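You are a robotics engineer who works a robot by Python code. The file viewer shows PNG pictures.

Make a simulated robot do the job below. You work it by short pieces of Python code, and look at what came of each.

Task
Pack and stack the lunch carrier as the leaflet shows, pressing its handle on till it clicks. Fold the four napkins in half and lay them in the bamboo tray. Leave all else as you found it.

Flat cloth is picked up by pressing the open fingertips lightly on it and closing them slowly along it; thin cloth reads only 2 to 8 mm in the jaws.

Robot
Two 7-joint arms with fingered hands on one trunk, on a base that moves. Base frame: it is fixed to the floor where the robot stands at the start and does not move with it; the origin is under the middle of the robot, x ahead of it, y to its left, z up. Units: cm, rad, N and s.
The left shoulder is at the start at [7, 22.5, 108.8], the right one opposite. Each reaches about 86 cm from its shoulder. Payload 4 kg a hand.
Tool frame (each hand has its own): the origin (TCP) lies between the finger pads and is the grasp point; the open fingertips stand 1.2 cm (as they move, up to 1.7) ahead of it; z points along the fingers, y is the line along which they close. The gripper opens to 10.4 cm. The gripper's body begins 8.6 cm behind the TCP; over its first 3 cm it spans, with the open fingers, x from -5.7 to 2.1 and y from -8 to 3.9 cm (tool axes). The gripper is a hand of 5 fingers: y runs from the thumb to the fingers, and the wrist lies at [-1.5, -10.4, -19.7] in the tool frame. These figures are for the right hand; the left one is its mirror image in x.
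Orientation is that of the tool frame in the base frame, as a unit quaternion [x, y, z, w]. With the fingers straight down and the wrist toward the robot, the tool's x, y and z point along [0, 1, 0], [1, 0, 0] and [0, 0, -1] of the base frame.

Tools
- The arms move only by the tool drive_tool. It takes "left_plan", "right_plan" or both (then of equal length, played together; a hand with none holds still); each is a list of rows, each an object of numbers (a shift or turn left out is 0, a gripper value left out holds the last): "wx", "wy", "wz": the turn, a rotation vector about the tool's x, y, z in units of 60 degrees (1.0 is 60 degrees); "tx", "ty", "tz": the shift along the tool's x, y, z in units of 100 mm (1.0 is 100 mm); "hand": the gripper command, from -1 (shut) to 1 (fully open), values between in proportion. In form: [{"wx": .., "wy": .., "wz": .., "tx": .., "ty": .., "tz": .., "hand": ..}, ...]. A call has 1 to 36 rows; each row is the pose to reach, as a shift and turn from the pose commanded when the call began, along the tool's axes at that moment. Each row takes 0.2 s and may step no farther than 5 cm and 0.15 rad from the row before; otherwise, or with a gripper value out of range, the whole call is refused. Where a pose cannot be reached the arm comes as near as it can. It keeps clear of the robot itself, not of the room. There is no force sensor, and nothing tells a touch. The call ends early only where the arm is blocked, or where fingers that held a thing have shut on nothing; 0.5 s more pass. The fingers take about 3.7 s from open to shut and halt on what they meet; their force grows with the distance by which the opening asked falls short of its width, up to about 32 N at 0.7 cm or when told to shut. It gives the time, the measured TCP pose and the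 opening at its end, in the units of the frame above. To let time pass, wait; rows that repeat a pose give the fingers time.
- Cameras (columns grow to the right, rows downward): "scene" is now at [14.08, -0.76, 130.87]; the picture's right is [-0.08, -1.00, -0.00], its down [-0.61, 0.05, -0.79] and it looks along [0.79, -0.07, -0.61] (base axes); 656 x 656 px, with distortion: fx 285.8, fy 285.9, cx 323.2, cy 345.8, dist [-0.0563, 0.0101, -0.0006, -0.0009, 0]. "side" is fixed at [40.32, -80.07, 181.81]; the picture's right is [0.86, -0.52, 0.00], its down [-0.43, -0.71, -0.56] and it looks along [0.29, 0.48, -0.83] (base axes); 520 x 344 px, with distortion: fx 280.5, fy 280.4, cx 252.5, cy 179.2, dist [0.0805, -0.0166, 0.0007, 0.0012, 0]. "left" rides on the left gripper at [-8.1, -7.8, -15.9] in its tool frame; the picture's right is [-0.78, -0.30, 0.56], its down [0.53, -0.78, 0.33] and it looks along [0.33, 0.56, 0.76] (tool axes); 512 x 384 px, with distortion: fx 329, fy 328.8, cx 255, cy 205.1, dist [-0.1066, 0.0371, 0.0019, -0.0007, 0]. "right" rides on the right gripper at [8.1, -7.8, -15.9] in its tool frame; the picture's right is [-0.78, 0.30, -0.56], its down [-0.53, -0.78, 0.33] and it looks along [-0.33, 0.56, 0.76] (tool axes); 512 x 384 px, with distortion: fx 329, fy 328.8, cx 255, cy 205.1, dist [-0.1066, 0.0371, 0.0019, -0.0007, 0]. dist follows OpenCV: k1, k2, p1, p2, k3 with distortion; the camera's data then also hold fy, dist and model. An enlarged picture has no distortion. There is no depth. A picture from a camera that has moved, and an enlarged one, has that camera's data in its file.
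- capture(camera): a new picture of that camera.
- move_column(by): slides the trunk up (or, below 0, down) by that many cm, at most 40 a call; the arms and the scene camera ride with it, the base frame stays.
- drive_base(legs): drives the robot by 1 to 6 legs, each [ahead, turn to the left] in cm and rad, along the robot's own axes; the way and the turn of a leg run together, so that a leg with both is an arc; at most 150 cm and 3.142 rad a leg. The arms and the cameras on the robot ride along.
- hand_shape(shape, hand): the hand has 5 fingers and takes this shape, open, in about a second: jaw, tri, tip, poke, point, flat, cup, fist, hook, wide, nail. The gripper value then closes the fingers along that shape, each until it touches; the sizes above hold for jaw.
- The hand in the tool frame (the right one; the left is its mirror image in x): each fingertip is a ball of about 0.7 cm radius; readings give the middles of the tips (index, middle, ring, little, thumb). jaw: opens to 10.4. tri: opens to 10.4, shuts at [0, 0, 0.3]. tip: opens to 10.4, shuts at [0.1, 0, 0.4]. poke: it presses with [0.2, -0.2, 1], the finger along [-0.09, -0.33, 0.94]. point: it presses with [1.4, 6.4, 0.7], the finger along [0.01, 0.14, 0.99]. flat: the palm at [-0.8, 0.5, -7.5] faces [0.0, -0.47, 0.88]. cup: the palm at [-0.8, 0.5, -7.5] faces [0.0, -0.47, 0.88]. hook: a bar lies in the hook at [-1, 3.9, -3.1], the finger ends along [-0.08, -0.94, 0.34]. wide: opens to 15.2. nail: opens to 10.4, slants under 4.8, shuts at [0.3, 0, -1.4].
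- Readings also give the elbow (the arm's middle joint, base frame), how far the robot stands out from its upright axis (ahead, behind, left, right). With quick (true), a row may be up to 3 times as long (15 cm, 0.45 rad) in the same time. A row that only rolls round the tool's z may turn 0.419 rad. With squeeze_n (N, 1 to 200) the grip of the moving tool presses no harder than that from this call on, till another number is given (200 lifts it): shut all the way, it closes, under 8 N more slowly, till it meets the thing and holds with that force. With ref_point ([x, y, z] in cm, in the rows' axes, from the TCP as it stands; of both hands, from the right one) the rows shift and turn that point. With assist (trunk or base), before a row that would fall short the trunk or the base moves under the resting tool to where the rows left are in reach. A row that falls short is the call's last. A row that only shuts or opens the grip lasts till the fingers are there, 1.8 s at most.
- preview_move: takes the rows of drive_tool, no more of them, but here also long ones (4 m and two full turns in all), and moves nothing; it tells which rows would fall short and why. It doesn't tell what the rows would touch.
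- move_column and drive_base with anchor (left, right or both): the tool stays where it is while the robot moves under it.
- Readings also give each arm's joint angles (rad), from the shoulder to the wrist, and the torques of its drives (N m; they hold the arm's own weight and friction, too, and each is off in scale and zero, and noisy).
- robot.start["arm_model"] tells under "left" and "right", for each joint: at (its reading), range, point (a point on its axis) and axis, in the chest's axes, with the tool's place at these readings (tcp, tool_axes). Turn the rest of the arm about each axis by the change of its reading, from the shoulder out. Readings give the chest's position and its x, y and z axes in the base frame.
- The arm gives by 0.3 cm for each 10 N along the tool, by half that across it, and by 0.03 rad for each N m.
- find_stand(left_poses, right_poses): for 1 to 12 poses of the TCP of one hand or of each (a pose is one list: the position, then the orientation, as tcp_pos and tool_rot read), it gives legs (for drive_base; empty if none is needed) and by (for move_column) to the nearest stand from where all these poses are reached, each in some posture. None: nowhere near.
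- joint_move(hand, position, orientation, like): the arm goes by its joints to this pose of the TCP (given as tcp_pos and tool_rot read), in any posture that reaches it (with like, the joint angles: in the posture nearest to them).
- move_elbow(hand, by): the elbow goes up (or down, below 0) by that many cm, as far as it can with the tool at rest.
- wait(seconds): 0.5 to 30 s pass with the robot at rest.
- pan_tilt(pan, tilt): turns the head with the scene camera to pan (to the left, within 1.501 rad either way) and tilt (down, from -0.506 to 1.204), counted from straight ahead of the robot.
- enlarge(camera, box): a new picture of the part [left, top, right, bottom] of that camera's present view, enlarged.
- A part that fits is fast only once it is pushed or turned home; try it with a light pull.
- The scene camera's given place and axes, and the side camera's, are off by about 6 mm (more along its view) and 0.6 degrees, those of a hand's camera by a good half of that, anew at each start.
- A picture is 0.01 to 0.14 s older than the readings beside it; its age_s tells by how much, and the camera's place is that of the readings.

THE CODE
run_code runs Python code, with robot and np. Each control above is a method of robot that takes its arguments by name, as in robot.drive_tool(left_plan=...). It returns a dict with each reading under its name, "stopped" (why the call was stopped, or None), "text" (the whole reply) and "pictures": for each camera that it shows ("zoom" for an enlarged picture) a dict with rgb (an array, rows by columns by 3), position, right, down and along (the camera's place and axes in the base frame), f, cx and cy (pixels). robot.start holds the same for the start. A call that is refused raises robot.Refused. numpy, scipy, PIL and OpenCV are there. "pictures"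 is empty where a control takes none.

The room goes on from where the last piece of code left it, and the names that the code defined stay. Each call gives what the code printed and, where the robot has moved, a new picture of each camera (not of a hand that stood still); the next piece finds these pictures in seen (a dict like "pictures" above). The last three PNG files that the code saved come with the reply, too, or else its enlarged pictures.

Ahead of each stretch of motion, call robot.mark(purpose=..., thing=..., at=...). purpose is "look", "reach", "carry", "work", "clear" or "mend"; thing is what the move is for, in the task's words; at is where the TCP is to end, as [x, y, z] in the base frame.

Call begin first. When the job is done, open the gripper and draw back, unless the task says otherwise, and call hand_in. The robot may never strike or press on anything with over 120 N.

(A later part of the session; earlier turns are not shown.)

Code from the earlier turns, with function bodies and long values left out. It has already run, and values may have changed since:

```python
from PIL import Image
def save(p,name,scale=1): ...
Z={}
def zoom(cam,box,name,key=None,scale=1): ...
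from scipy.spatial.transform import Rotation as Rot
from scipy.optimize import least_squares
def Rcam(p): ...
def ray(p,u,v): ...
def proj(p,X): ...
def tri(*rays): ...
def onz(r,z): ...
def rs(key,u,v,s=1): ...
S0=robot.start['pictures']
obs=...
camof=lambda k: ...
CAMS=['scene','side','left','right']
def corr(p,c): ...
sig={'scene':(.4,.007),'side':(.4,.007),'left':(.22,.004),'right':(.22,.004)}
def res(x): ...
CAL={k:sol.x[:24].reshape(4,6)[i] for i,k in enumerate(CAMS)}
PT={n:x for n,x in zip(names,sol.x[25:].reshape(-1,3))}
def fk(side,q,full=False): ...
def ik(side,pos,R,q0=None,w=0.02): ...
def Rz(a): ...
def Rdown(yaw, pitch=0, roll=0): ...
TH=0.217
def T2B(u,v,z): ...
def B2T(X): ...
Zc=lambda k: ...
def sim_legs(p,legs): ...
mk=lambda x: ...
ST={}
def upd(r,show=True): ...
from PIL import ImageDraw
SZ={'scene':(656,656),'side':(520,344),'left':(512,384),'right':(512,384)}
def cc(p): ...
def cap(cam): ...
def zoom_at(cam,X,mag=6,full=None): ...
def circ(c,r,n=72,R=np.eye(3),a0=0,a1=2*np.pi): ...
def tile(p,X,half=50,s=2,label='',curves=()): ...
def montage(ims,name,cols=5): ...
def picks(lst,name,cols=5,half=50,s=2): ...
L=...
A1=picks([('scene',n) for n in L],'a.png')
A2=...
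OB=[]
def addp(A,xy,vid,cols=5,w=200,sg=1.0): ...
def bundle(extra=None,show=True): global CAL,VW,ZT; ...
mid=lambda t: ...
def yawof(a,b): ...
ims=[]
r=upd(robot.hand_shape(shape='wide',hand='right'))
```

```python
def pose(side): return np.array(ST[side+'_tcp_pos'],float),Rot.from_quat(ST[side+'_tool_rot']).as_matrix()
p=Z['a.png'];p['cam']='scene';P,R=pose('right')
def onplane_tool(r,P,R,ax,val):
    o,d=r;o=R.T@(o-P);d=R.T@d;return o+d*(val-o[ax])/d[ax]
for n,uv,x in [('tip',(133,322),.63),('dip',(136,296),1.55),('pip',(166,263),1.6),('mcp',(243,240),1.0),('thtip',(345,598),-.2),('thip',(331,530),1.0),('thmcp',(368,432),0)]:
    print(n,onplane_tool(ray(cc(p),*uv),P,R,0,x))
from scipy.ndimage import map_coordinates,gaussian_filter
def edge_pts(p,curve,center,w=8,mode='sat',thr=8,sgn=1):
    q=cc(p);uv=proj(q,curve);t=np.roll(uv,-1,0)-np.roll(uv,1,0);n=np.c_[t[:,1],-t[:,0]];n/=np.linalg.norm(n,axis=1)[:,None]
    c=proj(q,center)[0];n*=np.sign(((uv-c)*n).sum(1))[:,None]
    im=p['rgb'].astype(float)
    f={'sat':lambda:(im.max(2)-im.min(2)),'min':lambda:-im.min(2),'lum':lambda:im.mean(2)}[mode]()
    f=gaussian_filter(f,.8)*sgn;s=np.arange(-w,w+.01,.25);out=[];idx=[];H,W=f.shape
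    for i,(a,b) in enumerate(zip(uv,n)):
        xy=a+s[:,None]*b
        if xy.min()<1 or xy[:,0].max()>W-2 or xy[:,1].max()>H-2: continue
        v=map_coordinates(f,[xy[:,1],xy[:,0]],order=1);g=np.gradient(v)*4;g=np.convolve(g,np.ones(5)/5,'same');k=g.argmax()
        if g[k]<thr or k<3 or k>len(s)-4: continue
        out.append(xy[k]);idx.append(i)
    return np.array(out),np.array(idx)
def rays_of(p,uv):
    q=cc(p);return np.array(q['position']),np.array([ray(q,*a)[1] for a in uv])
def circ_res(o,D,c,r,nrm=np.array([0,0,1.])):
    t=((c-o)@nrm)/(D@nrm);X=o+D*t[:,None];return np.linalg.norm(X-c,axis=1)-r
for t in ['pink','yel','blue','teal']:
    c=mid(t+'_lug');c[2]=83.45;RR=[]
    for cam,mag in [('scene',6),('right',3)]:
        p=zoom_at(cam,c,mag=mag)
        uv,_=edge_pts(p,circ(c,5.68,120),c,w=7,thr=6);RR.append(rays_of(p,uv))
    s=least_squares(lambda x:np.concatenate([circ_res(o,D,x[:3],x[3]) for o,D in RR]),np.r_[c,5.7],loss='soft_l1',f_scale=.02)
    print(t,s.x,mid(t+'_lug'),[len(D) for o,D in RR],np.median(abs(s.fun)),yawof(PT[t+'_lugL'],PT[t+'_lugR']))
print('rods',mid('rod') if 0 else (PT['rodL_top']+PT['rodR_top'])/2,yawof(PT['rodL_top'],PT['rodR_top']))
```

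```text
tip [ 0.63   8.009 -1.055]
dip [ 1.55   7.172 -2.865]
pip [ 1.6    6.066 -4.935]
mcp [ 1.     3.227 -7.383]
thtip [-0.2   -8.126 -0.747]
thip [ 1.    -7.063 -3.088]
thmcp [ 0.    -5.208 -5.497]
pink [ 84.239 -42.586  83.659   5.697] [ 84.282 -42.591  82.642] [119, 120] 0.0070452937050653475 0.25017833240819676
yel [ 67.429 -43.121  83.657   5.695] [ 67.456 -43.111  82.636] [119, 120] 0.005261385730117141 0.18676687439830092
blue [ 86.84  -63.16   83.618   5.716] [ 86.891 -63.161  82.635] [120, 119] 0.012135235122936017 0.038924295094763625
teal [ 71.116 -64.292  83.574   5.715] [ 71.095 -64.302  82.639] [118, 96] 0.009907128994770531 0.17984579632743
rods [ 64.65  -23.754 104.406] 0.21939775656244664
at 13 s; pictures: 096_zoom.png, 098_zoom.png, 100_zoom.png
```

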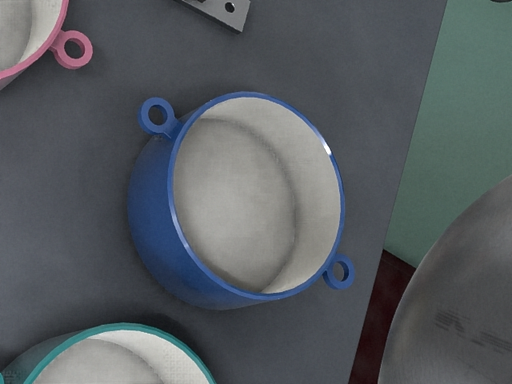

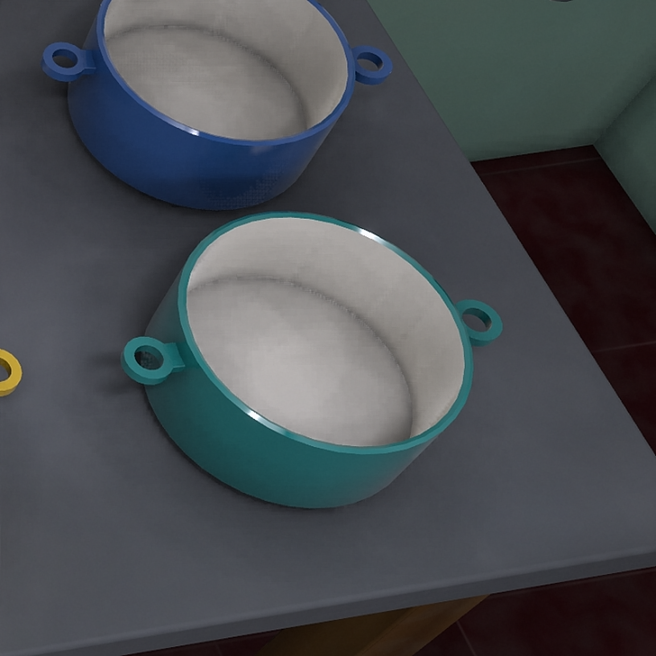

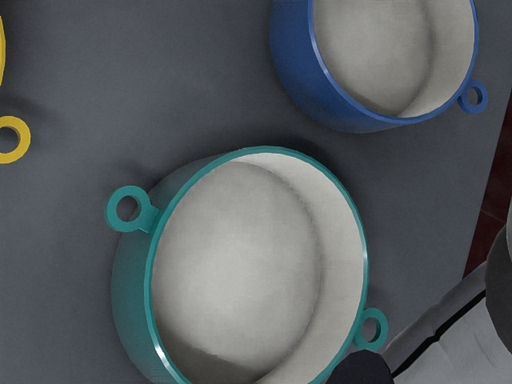

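```python
p=Z['sc2'];P=np.array(robot.start['right_tcp_pos']);R=Rot.from_quat(robot.start['right_tool_rot']).as_matrix()
for n,uv,x in [('tip',(175,598),.56),('dip',(178,568),1.5),('pip',(218,517),1.55),('mcp',(320,405),1.0),('thtip',(470,952),0),('thip',(455,865),1.1),('thmcp',(510,730),0)]:
    print(n,onplane_tool(rs(cc(p),*uv,1.5),P,R,0,x))
from scipy.interpolate import CubicSpline,PchipInterpolator
CMD={s:pose(s) for s in('left','right')}
HAND={'left':1.0,'right':1.0}
def rows_from(side,poses):
    P0,R0=CMD[side];rows=[]
    for P,R,h in poses:
        t=R0.T@(P-P0)/10;w=Rot.from_matrix(R0.T@R).as_rotvec()/(np.pi/3)
        d=dict(tx=t[0],ty=t[1],tz=t[2],wx=w[0],wy=w[1],wz=w[2])
        if h is not None: d['hand']=float(np.clip(h,-1,1))
        rows.append({k:float(v) for k,v in d.items()})
    return rows
def dense(side,wps,rnd=3.0,start=None):
    # wps: (pos,R or None,hand or None[,vmax]); corners rounded by up to rnd cm
    P0,R0=start or CMD[side];Ps=[np.array(P0,float)];Ws=[np.zeros(3)];Hs=[HAND[side]];Vs=[]
    for w in wps:
        Ps.append(np.array(w[0],float));Ws.append(Ws[-1] if w[1] is None else Rot.from_matrix(R0.T@w[1]).as_rotvec());Hs.append(Hs[-1] if len(w)<3 or w[2] is None else w[2]);Vs.append(w[3] if len(w)>3 else 4.5)
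    Y=np.c_[np.array(Ps),np.array(Ws)*32,np.array(Hs)*2]
    Ls=np.linalg.norm(np.diff(Y,axis=0),axis=1)+1e-9;pts=[Y[0]];vs=[Vs[0]]
    for i in range(len(Ls)):
        a=Y[i];b=Y[i+1];r0=0 if i==0 else min(rnd,Ls[i-1]/2,Ls[i]/2);r1=0 if i==len(Ls)-1 else min(rnd,Ls[i]/2,Ls[i+1]/2)
        for t in np.linspace(r0/Ls[i],1-r1/Ls[i],max(2,int(Ls[i]*5)))[1:]: pts.append(a+(b-a)*t);vs.append(Vs[i])
        if r1>0:
            A=b-(b-a)*r1/Ls[i];B=b+(Y[i+2]-b)*r1/Ls[i+1]
            for t in np.linspace(0,1,15)[1:]: pts.append((1-t)**2*A+2*t*(1-t)*b+t*t*B);vs.append(Vs[i] if t<.5 else Vs[i+1])
    pts=np.array(pts);vs=np.array(vs,float);d=np.diff(pts,axis=0)
    ds=np.maximum(np.maximum(np.linalg.norm(d[:,:3],axis=1),np.linalg.norm(d[:,3:6],axis=1)),abs(d[:,6]))+1e-9
    acc=1.6;v=vs.copy();v[0]=v[-1]=0.0
    for i in range(1,len(v)): v[i]=min(v[i],np.sqrt(v[i-1]**2+2*acc*ds[i-1]))
    for i in range(len(v)-2,-1,-1): v[i]=min(v[i],np.sqrt(v[i+1]**2+2*acc*ds[i]))
    T=np.r_[0,np.cumsum(2*ds/np.maximum(v[1:]+v[:-1],.3))]
    return pts,T,R0
def sample(D,n=None):
    pts,T,R0=D;n=n or max(1,int(np.ceil(T[-1])));out=[]
    for t in np.linspace(0,T[-1],n+1)[1:]:
        y=np.array([np.interp(t,T,pts[:,k]) for k in range(7)]);out.append((y[:3],R0@Rot.from_rotvec(y[3:6]/32).as_matrix(),y[6]/2))
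    return out
def play(plans,preview=False,**kw):
    n=max(len(v) for v in plans.values())
    for s in plans: plans[s]=plans[s]+[plans[s][-1]]*(n-len(plans[s]))
    if preview:
        r=robot.preview_move(**{s+'_plan':rows_from(s,v[:36]) for s,v in plans.items()});print(n,'rows;',r['text']);return r
    for i in range(0,n,36):
        r=upd(robot.drive_tool(**{s+'_plan':rows_from(s,v[i:i+36]) for s,v in plans.items()},**kw))
        for s,v in plans.items():
            e=v[i:i+36][-1];CMD[s]=(e[0].copy(),e[1].copy())
            if e[2] is not None: HAND[s]=e[2]
        if r.get('stopped'): print(r['text']);break
    for s in plans: rep(s)
    return r
def rep(s):
    P,R=pose(s);print(s,'t',ST['t'],'at',P,'err',P-CMD[s][0],'rot err',Rot.from_matrix(R@CMD[s][1].T).as_rotvec(),'open',ST[s+'_opening'],'q',ST[s+'_joint angles'],'chest z',ST['chest position'][2])
def go(right=None,left=None,rnd=3.0,preview=False,sync=False,**kw):
    Ds={s:dense(s,w,rnd) for s,w in(('right',right),('left',left)) if w}
    n=max(int(np.ceil(D[1][-1])) for D in Ds.values()) if sync else None
    return play({s:sample(D,n) for s,D in Ds.items()},preview,**kw)
def mark(purpose,thing,at): robot.mark(purpose=purpose,thing=thing,at=[float(round(x,1)) for x in at])
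tin={t:(mid(t+'_lug'),yawof(PT[t+'_lugL'],PT[t+'_lugR'])) for t in['blue','yel','pink','teal']}
c,y=tin['blue']
go(right=[([c[0],c[1],88],Rdown(y),.9)],preview=True)
```

```text
tip [0.56  5.911 0.508]
dip [ 1.5    5.019 -1.308]
pip [ 1.55   4.294 -3.498]
mcp [ 1.     3.267 -7.438]
thtip [ 0.    -5.968  0.436]
thip [ 1.1   -5.584 -1.985]
thmcp [ 0.    -4.14  -4.351]
11 rows; every row is in reach
right fingertips at the last pose, as now bent (base frame): [[95.1, -62.2, 89.4], [95.1, -63.9, 89.1], [95.0, -65.6, 89.4], [94.6, -67.3, 91.5], [78.6, -63.5, 89.4]]
at 13 s; pictures: scene, side
```

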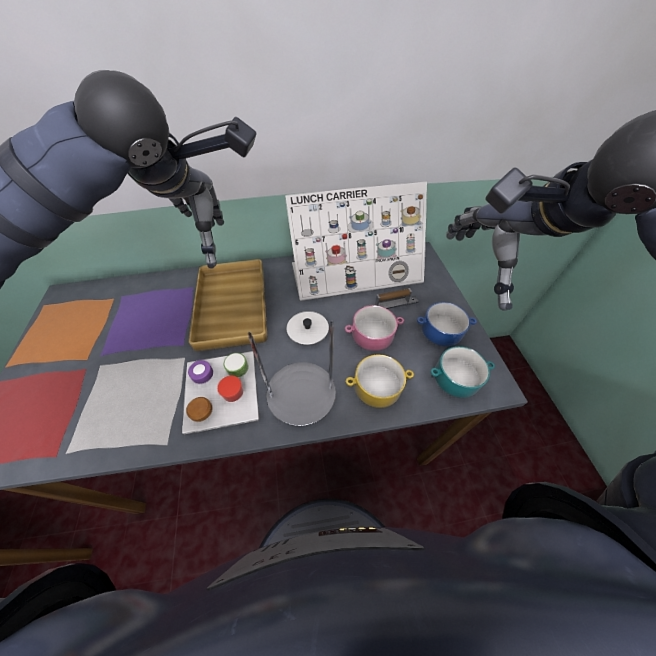

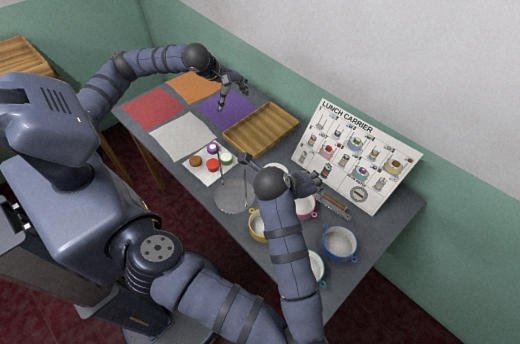

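```python
c,y=tin['blue'];Rb=Rdown(y);G=np.array([c[0],c[1],0])+Rb[:,0]*.5
mark('reach','blue tin',G+[0,0,81.7])
r=go(right=[(G+[-1,0,94],Rb,.9),(G+[0,0,86.5],Rb,.85)],rnd=5)
print(ST['right_fingertips'])
A1=picks([('right',n) for n in ['blue_lugL','blue_lugR','pink_lugR','hholeL','hholeR','leafR','pink_lugL']]+[('side',n) for n in ['yel_lugL','pink_lugL','knob']],'a.png',half=100,s=1)
```

```text
right t 16.1 at [ 86.9  -62.63  86.49] err [ 0.029  0.031 -0.01 ] rot err [ 0.004 -0.001  0.004] open 14.12 q [0.7, 1.087, -0.909, 1.543, 0.808, -0.881, 0.698] chest z 123.53
[[0.59, 7.55, -0.91], [-1.17, 7.81, -0.83], [-2.7, 7.78, -1.23], [-4.39, 7.31, -3.34], [0.01, -7.81, -1.0]]
out of view right pink_lugL
at 16 s; pictures: scene, right, side, a.png
```

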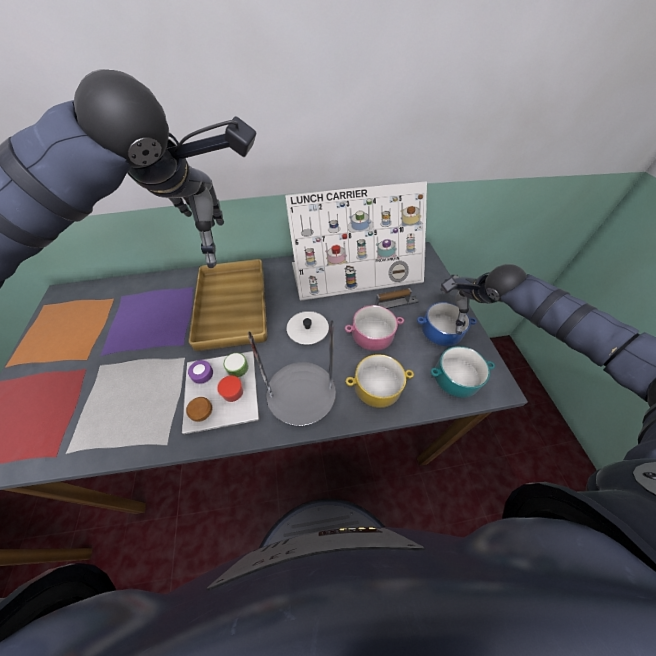

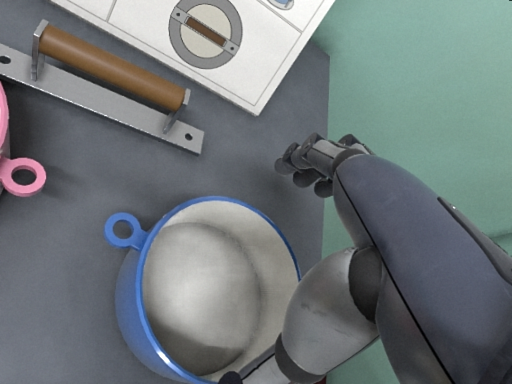

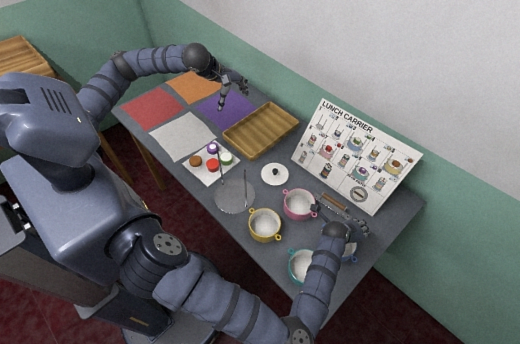

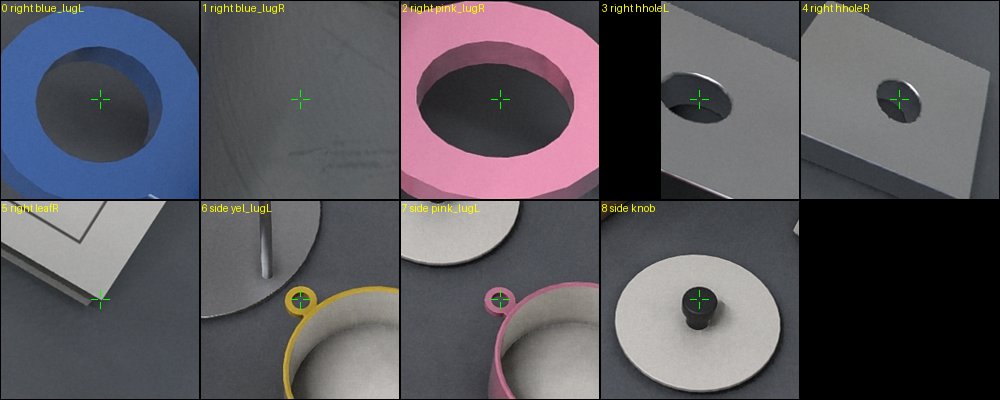

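```python
addp(A1,[(99,104),None,(495,99),(695,97),(899,101),(101,299),(301,299),(500,299),(700,299)],'2',sg=1.5)
bundle(show=False)
print(PT['rodL_top'],PT['rodR_top'],mid('blue_lug'))
def grip(side,h,n=1,**kw):
    return play({side:[(CMD[side][0],CMD[side][1],h)]*n},**kw)
r=go(right=[(G+[0,0,81.7],Rb,.82,3)])
r=grip('right',0.35,squeeze_n=14)
print(ST['right_fingertips'])
zoom('scene',[410,260,520,370],'a.png')
```

```text
ZT 77.99952503697112 0.22130097398076692 rms 0.6463009689806247
{'scene': array([-0.486, -0.157, -0.591,  0.005,  0.002, -0.008]), 'side': array([-0.085,  0.212,  0.136,  0.002,  0.004,  0.003]), 'left': array([ 0.097, -0.035, -0.173, -0.   , -0.005, -0.002]), 'right': array([-0.06 , -0.228,  0.435, -0.003, -0.006, -0.001])}
worst [('pink_lugR', 'scene0', np.float64(3.5)), ('yel_lugL', 'right0', np.float64(3.3)), ('rodL_top', 'side0', np.float64(3.2)), ('pink_lugL', 'right0', np.float64(2.8)), ('R_nr', 'side0', np.float64(2.1)), ('hholeL', 'side0', np.float64(2.0))]
[ 63.043 -16.499 104.435] [ 66.262 -30.962 104.435] [ 86.858 -63.112  82.7  ]
right t 17.3 at [ 86.82 -62.61  81.95] err [-0.051  0.051  0.25 ] rot err [0.003 0.003 0.001] open 13.85 q [0.648, 1.026, -0.925, 1.449, 0.756, -0.798, 0.698] chest z 123.54
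right t 18.4 at [ 86.93 -62.61  81.83] err [0.059 0.051 0.13 ] rot err [0.004 0.001 0.001] open 12.72 q [0.646, 1.025, -0.925, 1.449, 0.752, -0.794, 0.702] chest z 123.53
[[0.67, 6.72, -0.27], [-1.14, 6.73, -0.07], [-2.69, 6.28, -0.11], [-4.23, 5.79, -2.0], [0.14, -7.23, -0.62]]
at 18 s; pictures: scene, right, side, a.png
```

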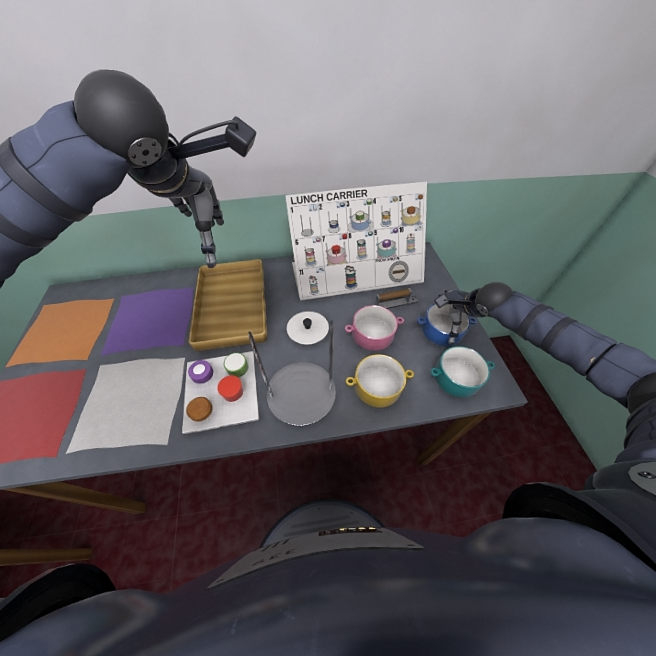

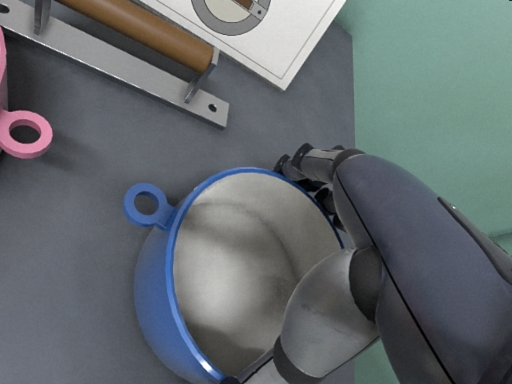

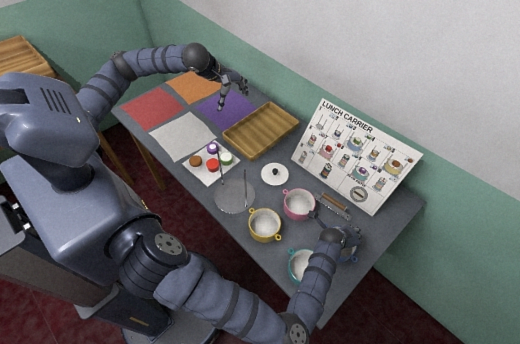

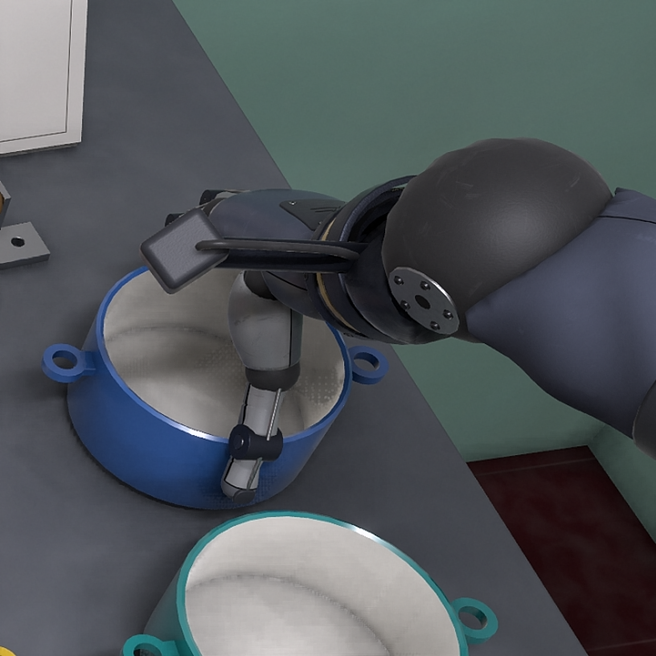

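```python
HS=7.41;LD=0.98;RH=.65;RO=1.1
def tin_curves(c,R):
    return [circ(c,5.7,120,R)]+[circ(c+R@[0,s*HS,-LD],r,40,R) for s in(1,-1) for r in(RH,RO)]
def fit_tin(c,R,views,free_r=False,w0=.35,prior=(1,.05),name=None):
    # views: list of (picture, set of features among 'rim','L','R'); c rim centre, R axes (x ahead,y left,z up)
    c=np.array(c,float);c0=c.copy();R0=R.copy();x=np.r_[np.zeros(6),RH,RO]
    for wcm in(w0,w0*.5,.1,.07):
        D=[]
        for p,fs in views:
            q=cc(p);dist=(c-q['position'])@q['along'];k=p['f']/dist;w=max(2.5,wcm*k)
            if 'rim' in fs:
                uv,_=edge_pts(p,circ(c,5.7,120,R),c,w=w,thr=5)
                if len(uv): D.append(('rim',0,*rays_of(p,uv),k,p,uv))
            for s,f in((1,'L'),(-1,'R')):
                if f not in fs: continue
                h=c+R@[0,s*HS,-LD];toc=q['position']-h;toc-=R[:,2]*(toc@R[:,2]);toc/=np.linalg.norm(toc)
                for kind,r,sg in(('h',x[6],1),('o',x[7],-1)):
                    cv=circ(h,r,48,R);uv,idx=edge_pts(p,cv,h,w=w,thr=3,sgn=sg)
                    if not len(uv): continue
                    e=(cv[idx]-h)/r;ok=(e@toc*sg>-.1)
                    if kind=='o': ok&=(e@R[:,1]*s>-.6)
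                    if ok.sum(): D.append((kind,s,*rays_of(p,uv[ok]),k,p,uv[ok]))
        def f(x):
            c=c0+x[:3];R=Rot.from_rotvec(x[3:6]).as_matrix()@R0;out=[]
            for kind,s,o,d,k,_,_ in D:
                if kind=='rim': out.append(circ_res(o,d,c,5.7,R[:,2])/.03)
                else: out.append(circ_res(o,d,c+R@[0,s*HS,-LD],x[6] if kind=='h' else x[7],R[:,2])/.02)
            return np.concatenate(out+[x[:3]/prior[0],x[3:6]/prior[1],(x[6:]-[RH,RO])/(1 if free_r else 1e-3)])
        s=least_squares(f,x,loss='cauchy',x_scale='jac');x=s.x;c=c0+x[:3];R=Rot.from_rotvec(x[3:6]).as_matrix()@R0
    if name:
        ims=[]
        for p,fs in views:
            im=Image.fromarray(p['rgb']);d=ImageDraw.Draw(im)
            for cv in tin_curves(c,R):
                for a in proj(cc(p),cv): d.point(tuple(np.round(a)),fill=(255,0,0))
            for e in D:
                if e[5] is p:
                    for a in e[6]: d.point(tuple(np.round(a)),fill=(0,255,0))
            M=Image.new('RGB',(512,400));M.paste(im,((512-im.width)//2,(400-im.height)//2));ims.append(M)
        montage(ims,name,2)
    print('tin c',c,'tilt',R[:2,2],'yaw',round(float(np.arctan2(-R[0,1],R[1,1])),4),'r',x[6:],'n',[(e[0],e[1],len(e[3])) for e in D],'med',round(float(np.median(abs(s.fun))),2))
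    return c,R
def tin_views(c,R,scene='rim L R',side=None):
    F=cap('right');V=[(F,{'rim'}),(zoom_at('right',c+R@[0,HS,-LD],4,F),{'L'})]
    if scene: V.append((zoom_at('scene',c,5),set(scene.split())))
    if side: V.append((zoom_at('side',c,6),set(side.split())))
    return V
c=np.r_[mid('blue_lug')[:2],83.68];R=Rz(tin['blue'][1])
c,R=fit_tin(c,R,tin_views(c,R),free_r=True,name='a.png')
P,Rt=pose('right');print(Rt.T@(c-P))
```

```text
tin c [ 86.868 -63.13   83.65 ] tilt [-0.013 -0.002] yaw 0.0438 r [0.617 1.023] n [('rim', 0, 73), ('h', 1, 26), ('o', 1, 16), ('rim', 0, 77), ('h', 1, 26), ('o', 1, 14), ('h', -1, 24), ('o', -1, 22)] med 0.54
[-0.509 -0.085 -1.822]
at 18 s; pictures: a.png
```

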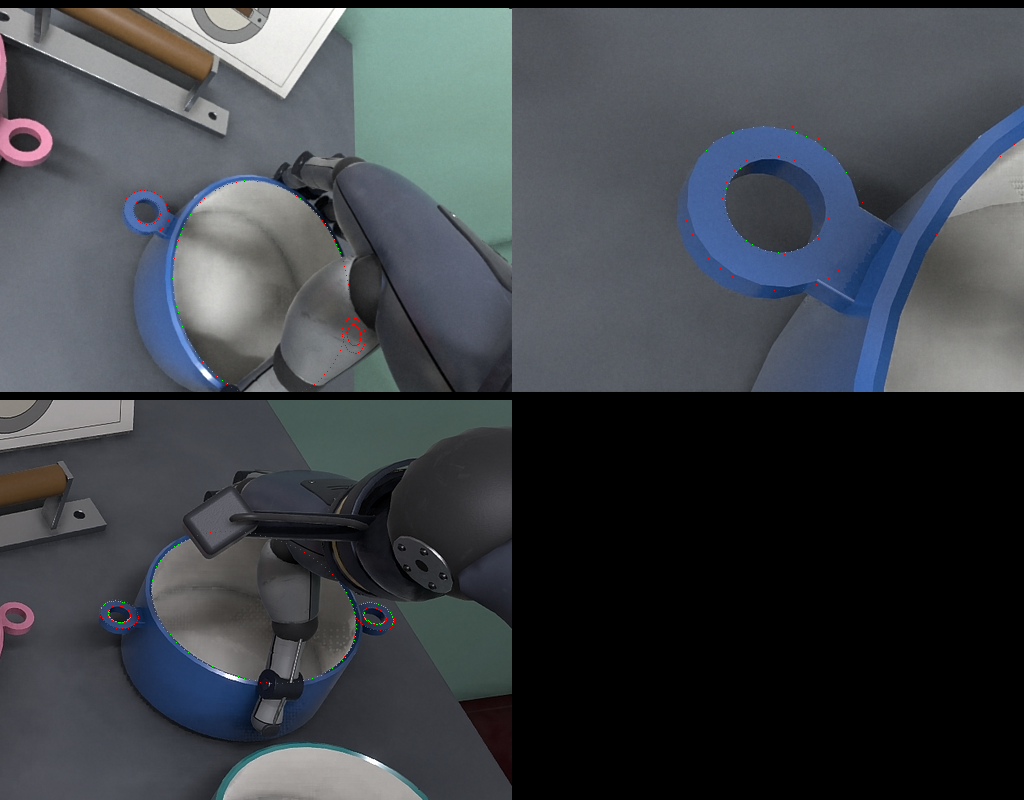

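```python
RH,RO=.62,1.02
def setrods():
    global RC,RY,RZ
    RC=(PT['rodL_top']+PT['rodR_top'])/2;RZ=RC[2];RY=yawof(PT['rodL_top'],PT['rodR_top'])
setrods()
def handcam(side,P,R):
    p=dict(S0[side]);P0=np.array(robot.start[side+'_tcp_pos']);R0=Rot.from_quat(robot.start[side+'_tool_rot']).as_matrix()
    M=R@R0.T;p['position']=P+M@(p['position']-P0)
    for k in('right','down','along'): p[k]=M@p[k]
    p['cam']=side;return p
for yaw in(-.95,-1.1):
  for z in(104,110):
    print(yaw,z,proj(handcam('left',np.r_[PT['green'][:2],z]+Rz(TH)@[0,2,0],Rdown(TH+yaw)),[PT['rodL_top'],PT['rodR_top'],PT['green']]).ravel())
INH=(Rt.T@(c-P),Rt.T@R)   # tin in tool frame
def tcp_for(c,R,inh): 
    Rt=R@inh[1].T;return np.array(c)-Rt@inh[0],Rt
INH=(INH[0],Rt.T@Rz(0.044))
Pg,Rg=tcp_for([RC[0],RC[1],RZ+3.2],Rz(RY),INH);print(Pg)
P0=CMD['right'][0]
wr=[(P0+[0,0,9],None,None),(np.r_[(P0[:2]+Pg[:2])/2,110.5],Rg,None),(np.r_[Pg[:2],110.5],Rg,None),(Pg,Rg,None,3)]
wl=[(np.r_[PT['green'][:2],108]+Rz(TH)@[0,2,0],Rdown(TH-1.0),.5)]
go(right=wr,left=wl,rnd=4,preview=True)
```

```text
-0.95 104 [ 440.329   82.793  446.232 -100.813  368.833  284.228]
-0.95 110 [451.307 139.82  453.746 -21.428 382.023 290.927]
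-1.1 104 [408.161  69.433 386.464 -81.971 366.194 284.038]
-1.1 110 [425.421 125.872 404.074 -14.562 379.644 290.739]
[ 64.623 -23.208 105.815]
18 rows; every row is in reach
left fingertips at the last pose, as now bent (base frame): [[73.4, -8.9, 107.7], [74.6, -7.7, 107.6], [75.9, -6.6, 108.0], [76.8, -5.3, 109.9], [65.5, -0.2, 107.8]]
right fingertips at the last pose, as now bent (base frame): [[71.0, -21.2, 106.1], [71.4, -22.8, 105.9], [71.3, -24.5, 105.9], [71.2, -26.2, 107.8], [57.5, -24.6, 106.5]]
at 18 s; pictures: scene, side
```

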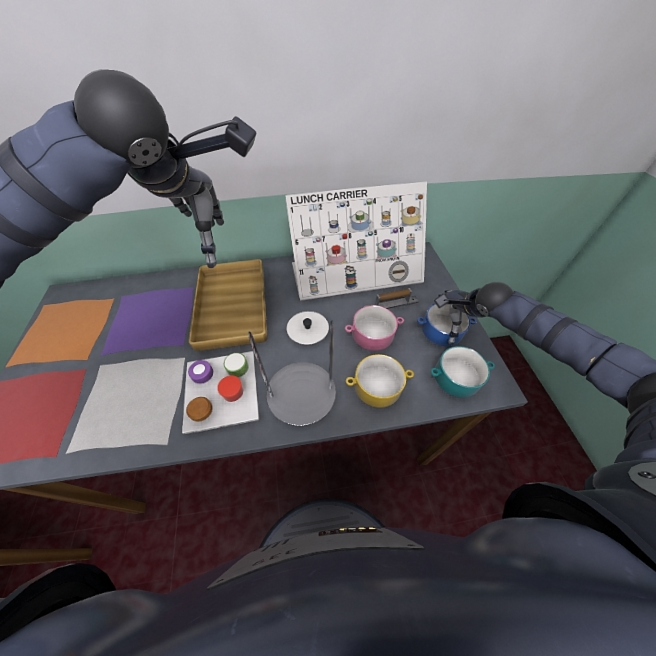

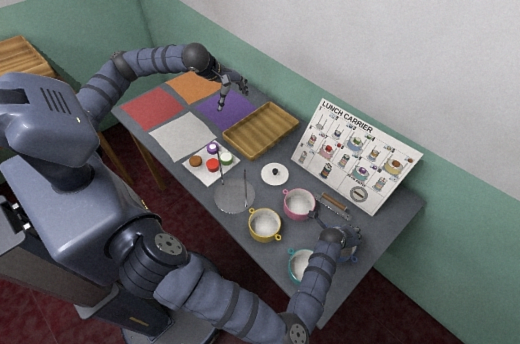

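```python
mark('carry','blue tin',Pg)
r=upd(robot.hand_shape(shape='tri',hand='left'));print(r['left_fingertips'],r['right_opening'])
r=go(right=wr,left=wl,rnd=4)
print(ST['right_fingertips'],ST['left_fingertips'])
P,Rt=pose('right');c=P+Rt@INH[0];R=Rt@INH[1];print('pred',c)
c,R=fit_tin(c,R,tin_views(c,R,side='rim L R'),name='a.png')
A1=picks([(cam,n) for cam in('scene','right','left','side') for n in['rodL_top','rodR_top']],'b.png',cols=4,half=125,s=1)
```

```text
[[-0.91, 5.84, 0.29], [0.9, 5.95, 0.46], [2.5, -0.7, -5.17], [3.63, -0.85, -5.53], [-0.03, -5.9, 0.13]] 12.31
right t 23.4 at [ 64.59 -23.17 105.8 ] err [-0.033  0.038 -0.015] rot err [-0.001  0.001  0.004] open 11.99 q [1.574, 0.337, -1.496, 2.101, 0.972, -1.733, 1.688] chest z 123.27
left t 23.4 at [ 69.72  -4.36 108.01] err [0.    0.022 0.01 ] rot err [-0.003 -0.003  0.003] open 7.97 q [1.304, 0.927, -1.075, 1.791, 1.588, -1.237, -0.185] chest z 123.27
[[0.6, 6.59, -0.16], [-1.07, 6.41, 0.12], [-2.67, 5.99, 0.04], [-4.32, 5.87, -2.12], [0.06, -6.83, -0.4]] [[-0.99, 4.65, 0.43], [0.91, 4.57, 0.41], [2.47, -0.65, -5.54], [3.5, -0.83, -6.2], [0.04, -4.67, 0.27]]
pred [ 64.623 -23.69  107.621]
tin c [ 64.525 -23.61  107.568] tilt [0.015 0.015] yaw 0.2119 r [0.62 1.02] n [('rim', 0, 71), ('h', 1, 25), ('o', 1, 16), ('rim', 0, 82), ('h', 1, 25), ('o', 1, 19), ('h', -1, 26), ('o', -1, 19), ('rim', 0, 15)] med 0.57
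out of view left rodR_top
at 23 s; pictures: scene, right, left, side, a.png, b.png
```

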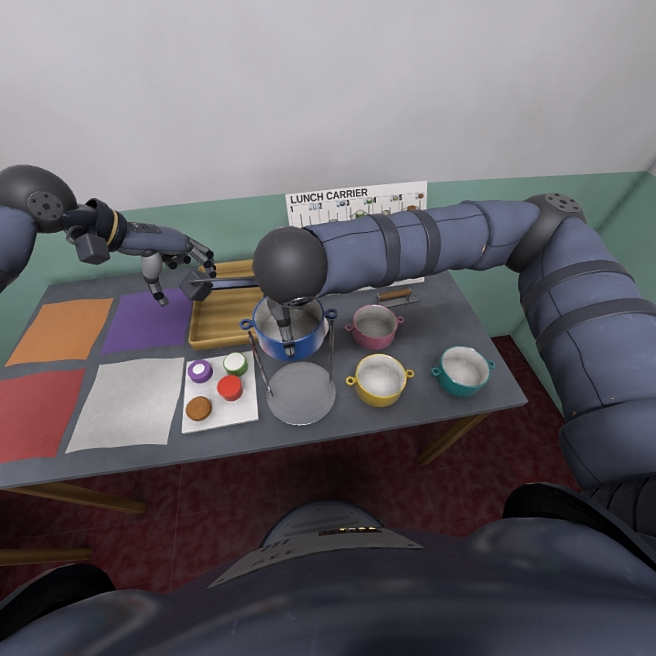

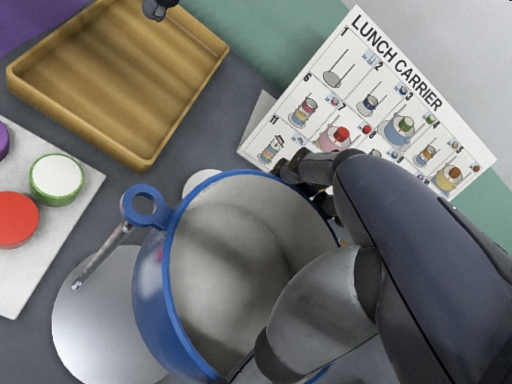

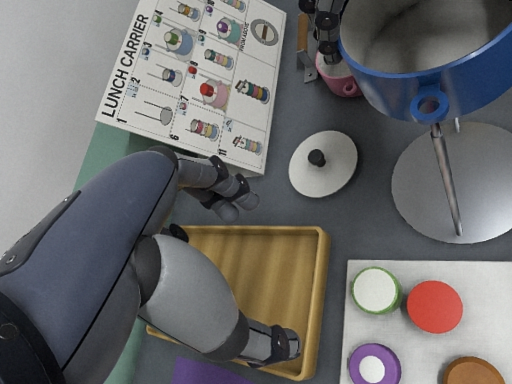

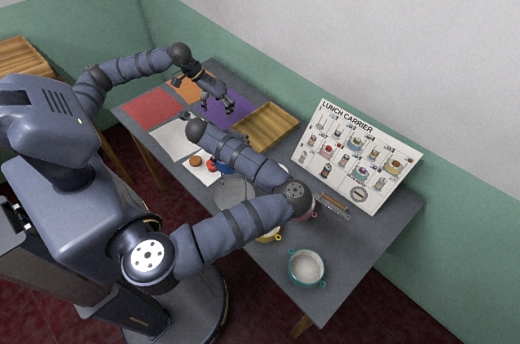

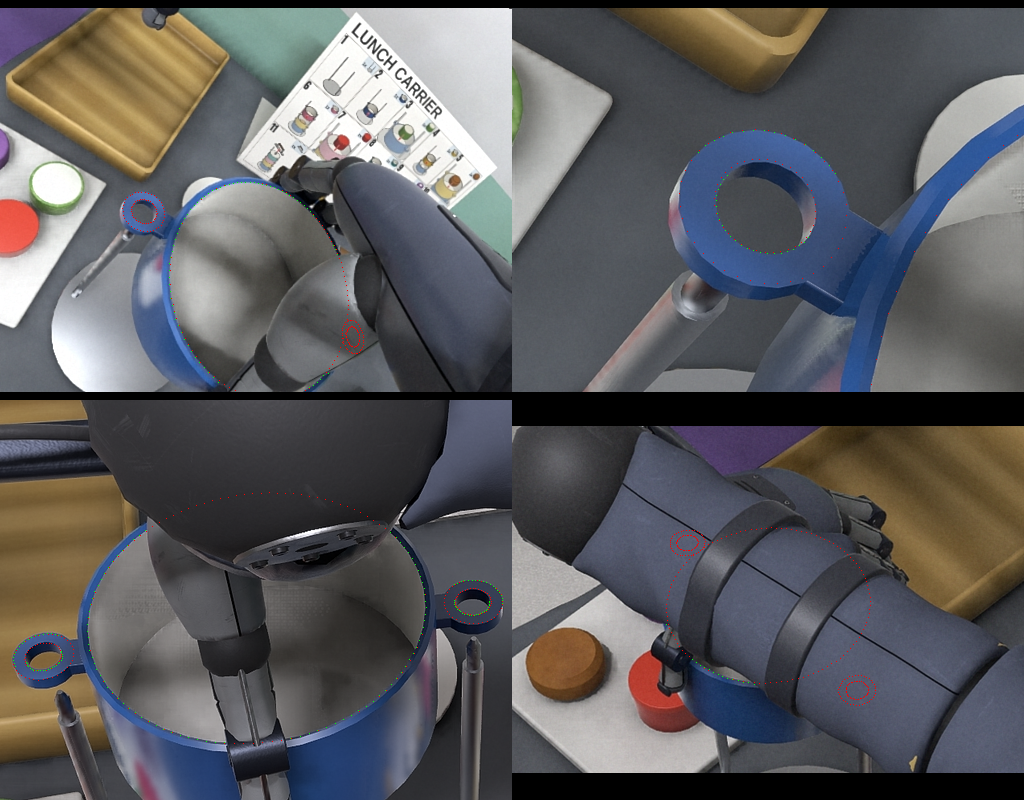

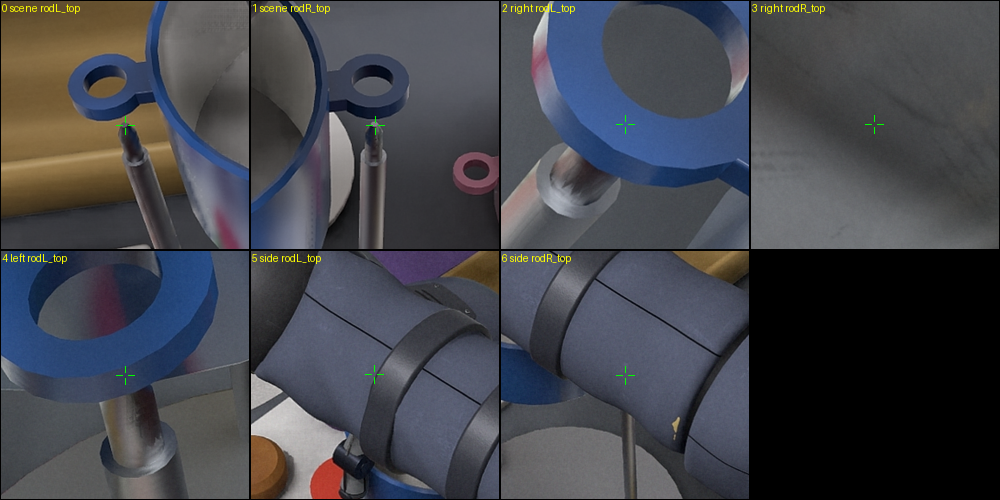

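```python
PT['rodL_sh']=PT['rodL_top']-[0,0,1.5];PT['rodR_sh']=PT['rodR_top']-[0,0,1.5]
A2=picks([('scene','rodL_sh'),('scene','rodR_sh'),('right','rodL_sh'),('left','rodL_sh'),('right','rodL_bot'),('left','rodL_bot'),('left','rodR_bot'),('right','leafL'),('left','leafL'),('left','hholeR'),('left','leafR'),('left','P_nr'),('scene','rodL_top'),('scene','rodR_top'),('scene','pink_lugL'),('scene','yel_lugL'),('scene','W_fr'),('scene','teal_lugR'),('right','P_nr'),('scene','rodL_bot')],'b.png',cols=5,half=100,s=1)
```

```text
out of view left P_nr
out of view right P_nr
at 23 s; pictures: b.png
```

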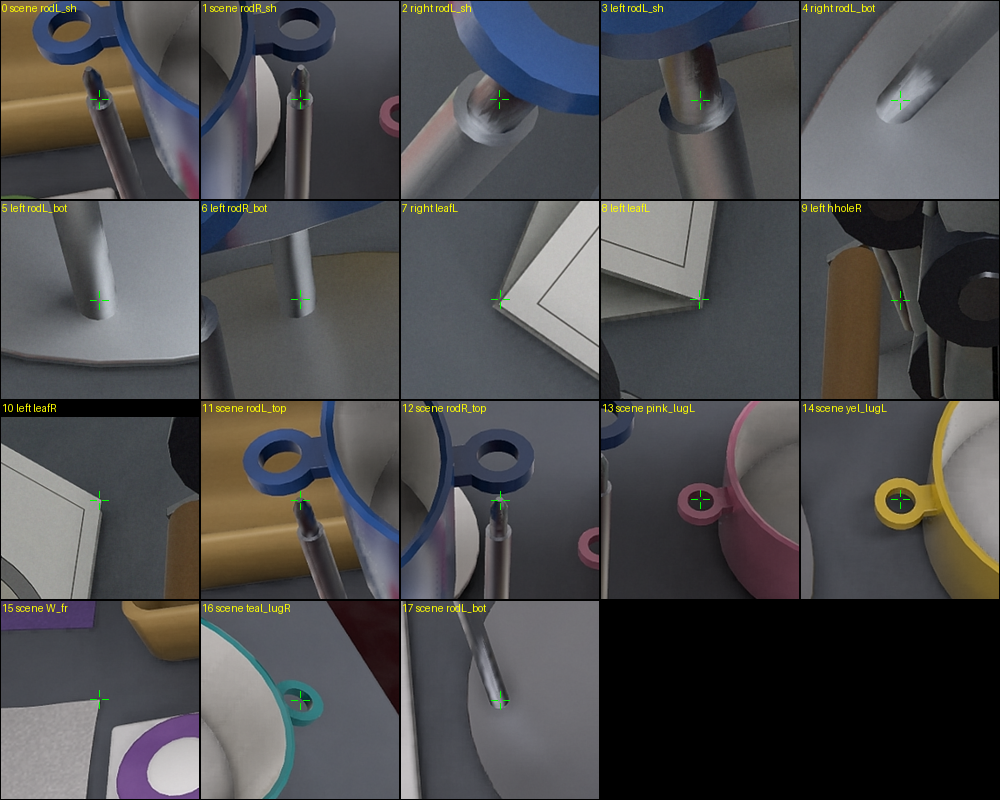

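```python
addp(A2,[(99,100),(299,99),(495,106),(698,106),(894,106),(99,304),(301,304),(496,304),(702,301),None,(101,500),(300,501),(499,500),(699,500),(900,500),(99,700),(300,700),(500,700)],'3',sg=1.0)
def bundle(show=False):
    global CAL,ZT,VW
    names=sorted({o[0] for o in OB});views=sorted({o[5] for o in OB});ni={n:i for i,n in enumerate(names)};vi={v:i for i,v in enumerate(views)}
    N=len(OB);R0=np.array([Rcam(o[1]) for o in OB]);P0=np.array([o[1]['position'] for o in OB],float)
    dn=np.array([ray(o[1],o[2],o[3])[1] for o in OB]);dc=np.einsum('nij,nj->ni',R0,dn);xy=dc[:,:2]/dc[:,2:]
    w=np.array([o[1]['f']/o[4] for o in OB]);ci=np.array([CAMS.index(o[1]['cam']) for o in OB]);pi=np.array([ni[o[0]] for o in OB]);wi=np.array([vi[o[5]] for o in OB])
    nv=len(views);sc_=np.array([[sig[k][0]]*3+[sig[k][1]]*3 for k in CAMS])
    sv=np.array([[1e-3]*3+[1e-5]*3 if v.startswith('side') else [.05]*3+[.001]*3 for v in views])
    def res(x):
        C=x[:24].reshape(4,6);zt=x[24];V=x[25:25+6*nv].reshape(nv,6);X=x[25+6*nv:].reshape(-1,3)
        c=C[ci]+V[wi];Xc=np.einsum('nij,nj->ni',R0,X[pi]-P0)-c[:,:3];Xc=Rot.from_rotvec(c[:,3:]).apply(Xc)
        out=[((Xc[:,:2]/Xc[:,2:]-xy)*w[:,None]).ravel(),(C/sc_).ravel(),(V/sv).ravel()]
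        g=lambda n:X[ni[n]]
        out.append([(X[i,2]-zt)/.06 for n,i in ni.items() if n[1]=='_'])
        for s in'LR':
            out.append((g(f'rod{s}_top')-g(f'rod{s}_bot'))[:2]/.04);out.append((g(f'rod{s}_top')-g(f'rod{s}_sh'))[:2]/.005)
        out.append([(g('rodL_top')-g('rodR_top'))[2]/.02,(g('rodL_sh')-g('rodR_sh'))[2]/.02,(g('hholeL')-g('hholeR'))[2]/.03]+[(X[i,2]-g('pink_lugL')[2])/.02 for n,i in ni.items() if '_lug' in n])
        d=np.linalg.norm(g('rodL_top')-g('rodR_top'))
        out.append([(np.linalg.norm(g(t+'L')-g(t+'R'))-d)/.02 for t in('yel_lug','pink_lug','blue_lug','teal_lug','hhole')])
        return np.concatenate(out)
    x0=np.r_[np.array([CAL[k] for k in CAMS]).ravel(),ZT,np.zeros(6*nv),np.array([PT[n] for n in names]).ravel()]
    s=least_squares(res,x0,loss='soft_l1',x_scale='jac')
    CAL={k:s.x[:24].reshape(4,6)[i] for i,k in enumerate(CAMS)};ZT=s.x[24];VW={v:s.x[25+6*i:31+6*i] for v,i in vi.items()}
    sd=np.sqrt(np.diag(np.linalg.inv(s.jac.T@s.jac)))
    for n,i in ni.items(): PT[n]=s.x[25+6*nv:].reshape(-1,3)[i]
    print('ZT',ZT,sd[24],'rms',np.std(s.fun[:2*N]));print(CAL)
    r=np.linalg.norm(s.fun[:2*N].reshape(-1,2),axis=1)
    print('worst',[(OB[i][0],OB[i][5],float(round(r[i],1))) for i in np.argsort(-r)[:6]])
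    if show:
        for n,i in ni.items(): print(n,PT[n],sd[25+6*nv:].reshape(-1,3)[i])
bundle();setrods()
print(RC,RY,PT['rodL_sh'],PT['rodR_sh'],PT['rodL_bot'],PT['rodR_bot'],np.linalg.norm(PT['rodL_top']-PT['rodR_top']));print({k:v for k,v in VW.items() if k[-1]=='3'})
V=tin_views(c,R);V.append((zoom_at('left',c+R@[0,HS,-LD],4),{'L'}))
c,R=fit_tin(c,R,V)
```

```text
ZT 78.02748422706968 0.19778021087515943 rms 0.6235121013272062
{'scene': array([-0.49 , -0.183, -0.577,  0.005,  0.002, -0.007]), 'side': array([-0.02 ,  0.163,  0.143,  0.002,  0.005,  0.003]), 'left': array([ 0.104, -0.092, -0.199,  0.001, -0.004, -0.002]), 'right': array([-0.08 , -0.29 ,  0.452, -0.004, -0.007, -0.   ])}
worst [('pink_lugR', 'scene0', 3.5), ('yel_lugL', 'right0', 3.4), ('rodL_top', 'side0', 3.1), ('pink_lugL', 'right0', 2.8), ('R_nr', 'side0', 2.1), ('hholeL', 'side0', 2.0)]
[ 64.692 -23.693 104.433] 0.22016325870809092 [ 63.074 -16.462 102.968] [ 66.311 -30.924 102.968] [ 63.066 -16.465  78.337] [ 66.301 -30.922  78.384] 14.819742908591056
{'left3': array([-0.005, -0.014, -0.008, -0.   ,  0.   ,  0.   ]), 'right3': array([ 0.024, -0.031,  0.011, -0.001, -0.001, -0.   ]), 'scene3': array([ 0.007, -0.007,  0.004, -0.   , -0.   , -0.   ])}
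tin c [ 64.583 -23.568 107.54 ] tilt [0.01  0.017] yaw 0.2086 r [0.621 1.02 ] n [('rim', 0, 73), ('h', 1, 25), ('o', 1, 16), ('rim', 0, 81), ('h', 1, 25), ('o', 1, 19), ('h', -1, 26), ('o', -1, 19), ('h', 1, 17), ('o', 1, 4)] med 0.5
at 23 s; pictures: 168_zoom.png, 170_zoom.png, 172_zoom.png
```

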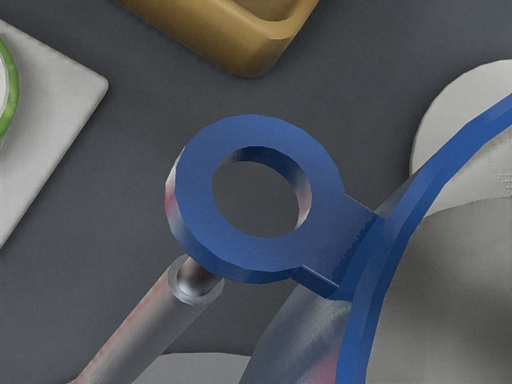

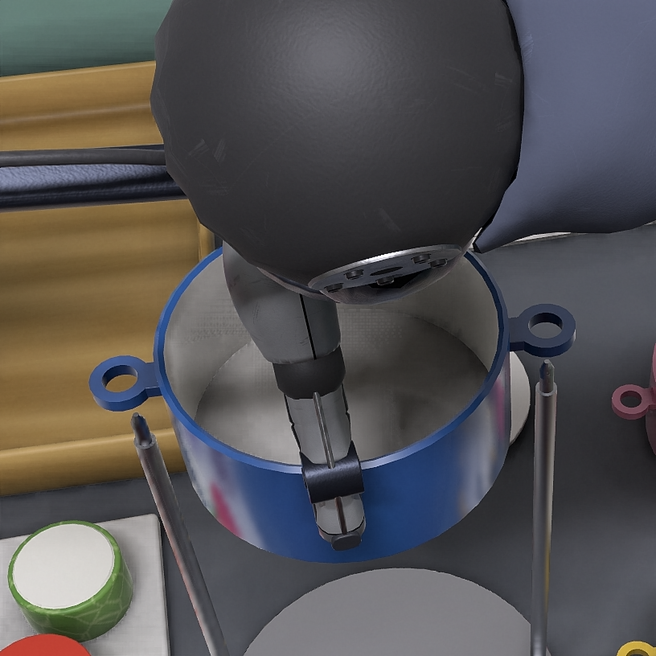

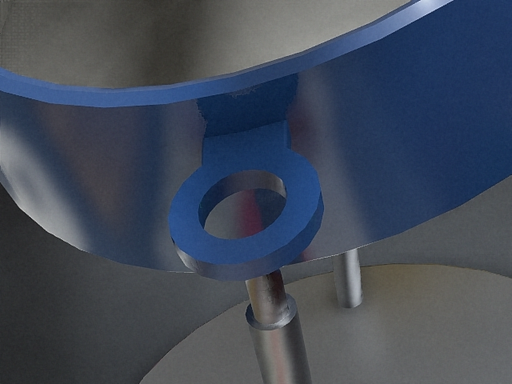

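```python
def moved(side,c,R,c2,R2):
    P0,R0=CMD[side];M=R2@R.T
    return np.array(c2)+M@(P0-c),M@R0
Pa,Ra=moved('right',c,R,[RC[0],RC[1],106.4],Rz(RY))
mark('carry','blue tin',Pa+[0,0,-22.4])
r=go(right=[(Pa,Ra,None,1.5),(Pa+[0,0,-4],Ra,None,1.2)],rnd=.3)
c,R=fit_tin([RC[0],RC[1],102.4],Rz(RY),tin_views(np.r_[RC[:2],102.4],Rz(RY)),name='a.png')
print(ST['right_elbow'])
```

```text
right t 24.8 at [ 64.73 -23.25 100.69] err [-0.015  0.052  0.008] rot err [-0.003 -0.001 -0.001] open 12.04 q [1.485, 0.353, -1.602, 2.114, 0.819, -1.66, 1.73] chest z 123.55
tin c [ 64.732 -23.697 102.367] tilt [-0.009 -0.001] yaw 0.2155 r [0.62 1.02] n [('rim', 0, 67), ('h', 1, 25), ('o', 1, 9), ('rim', 0, 68), ('h', 1, 25), ('o', 1, 13), ('h', -1, 6), ('o', -1, 8)] med 0.5
[65.1, -56.7, 120.8]
at 25 s; pictures: scene, right, side, a.png
```

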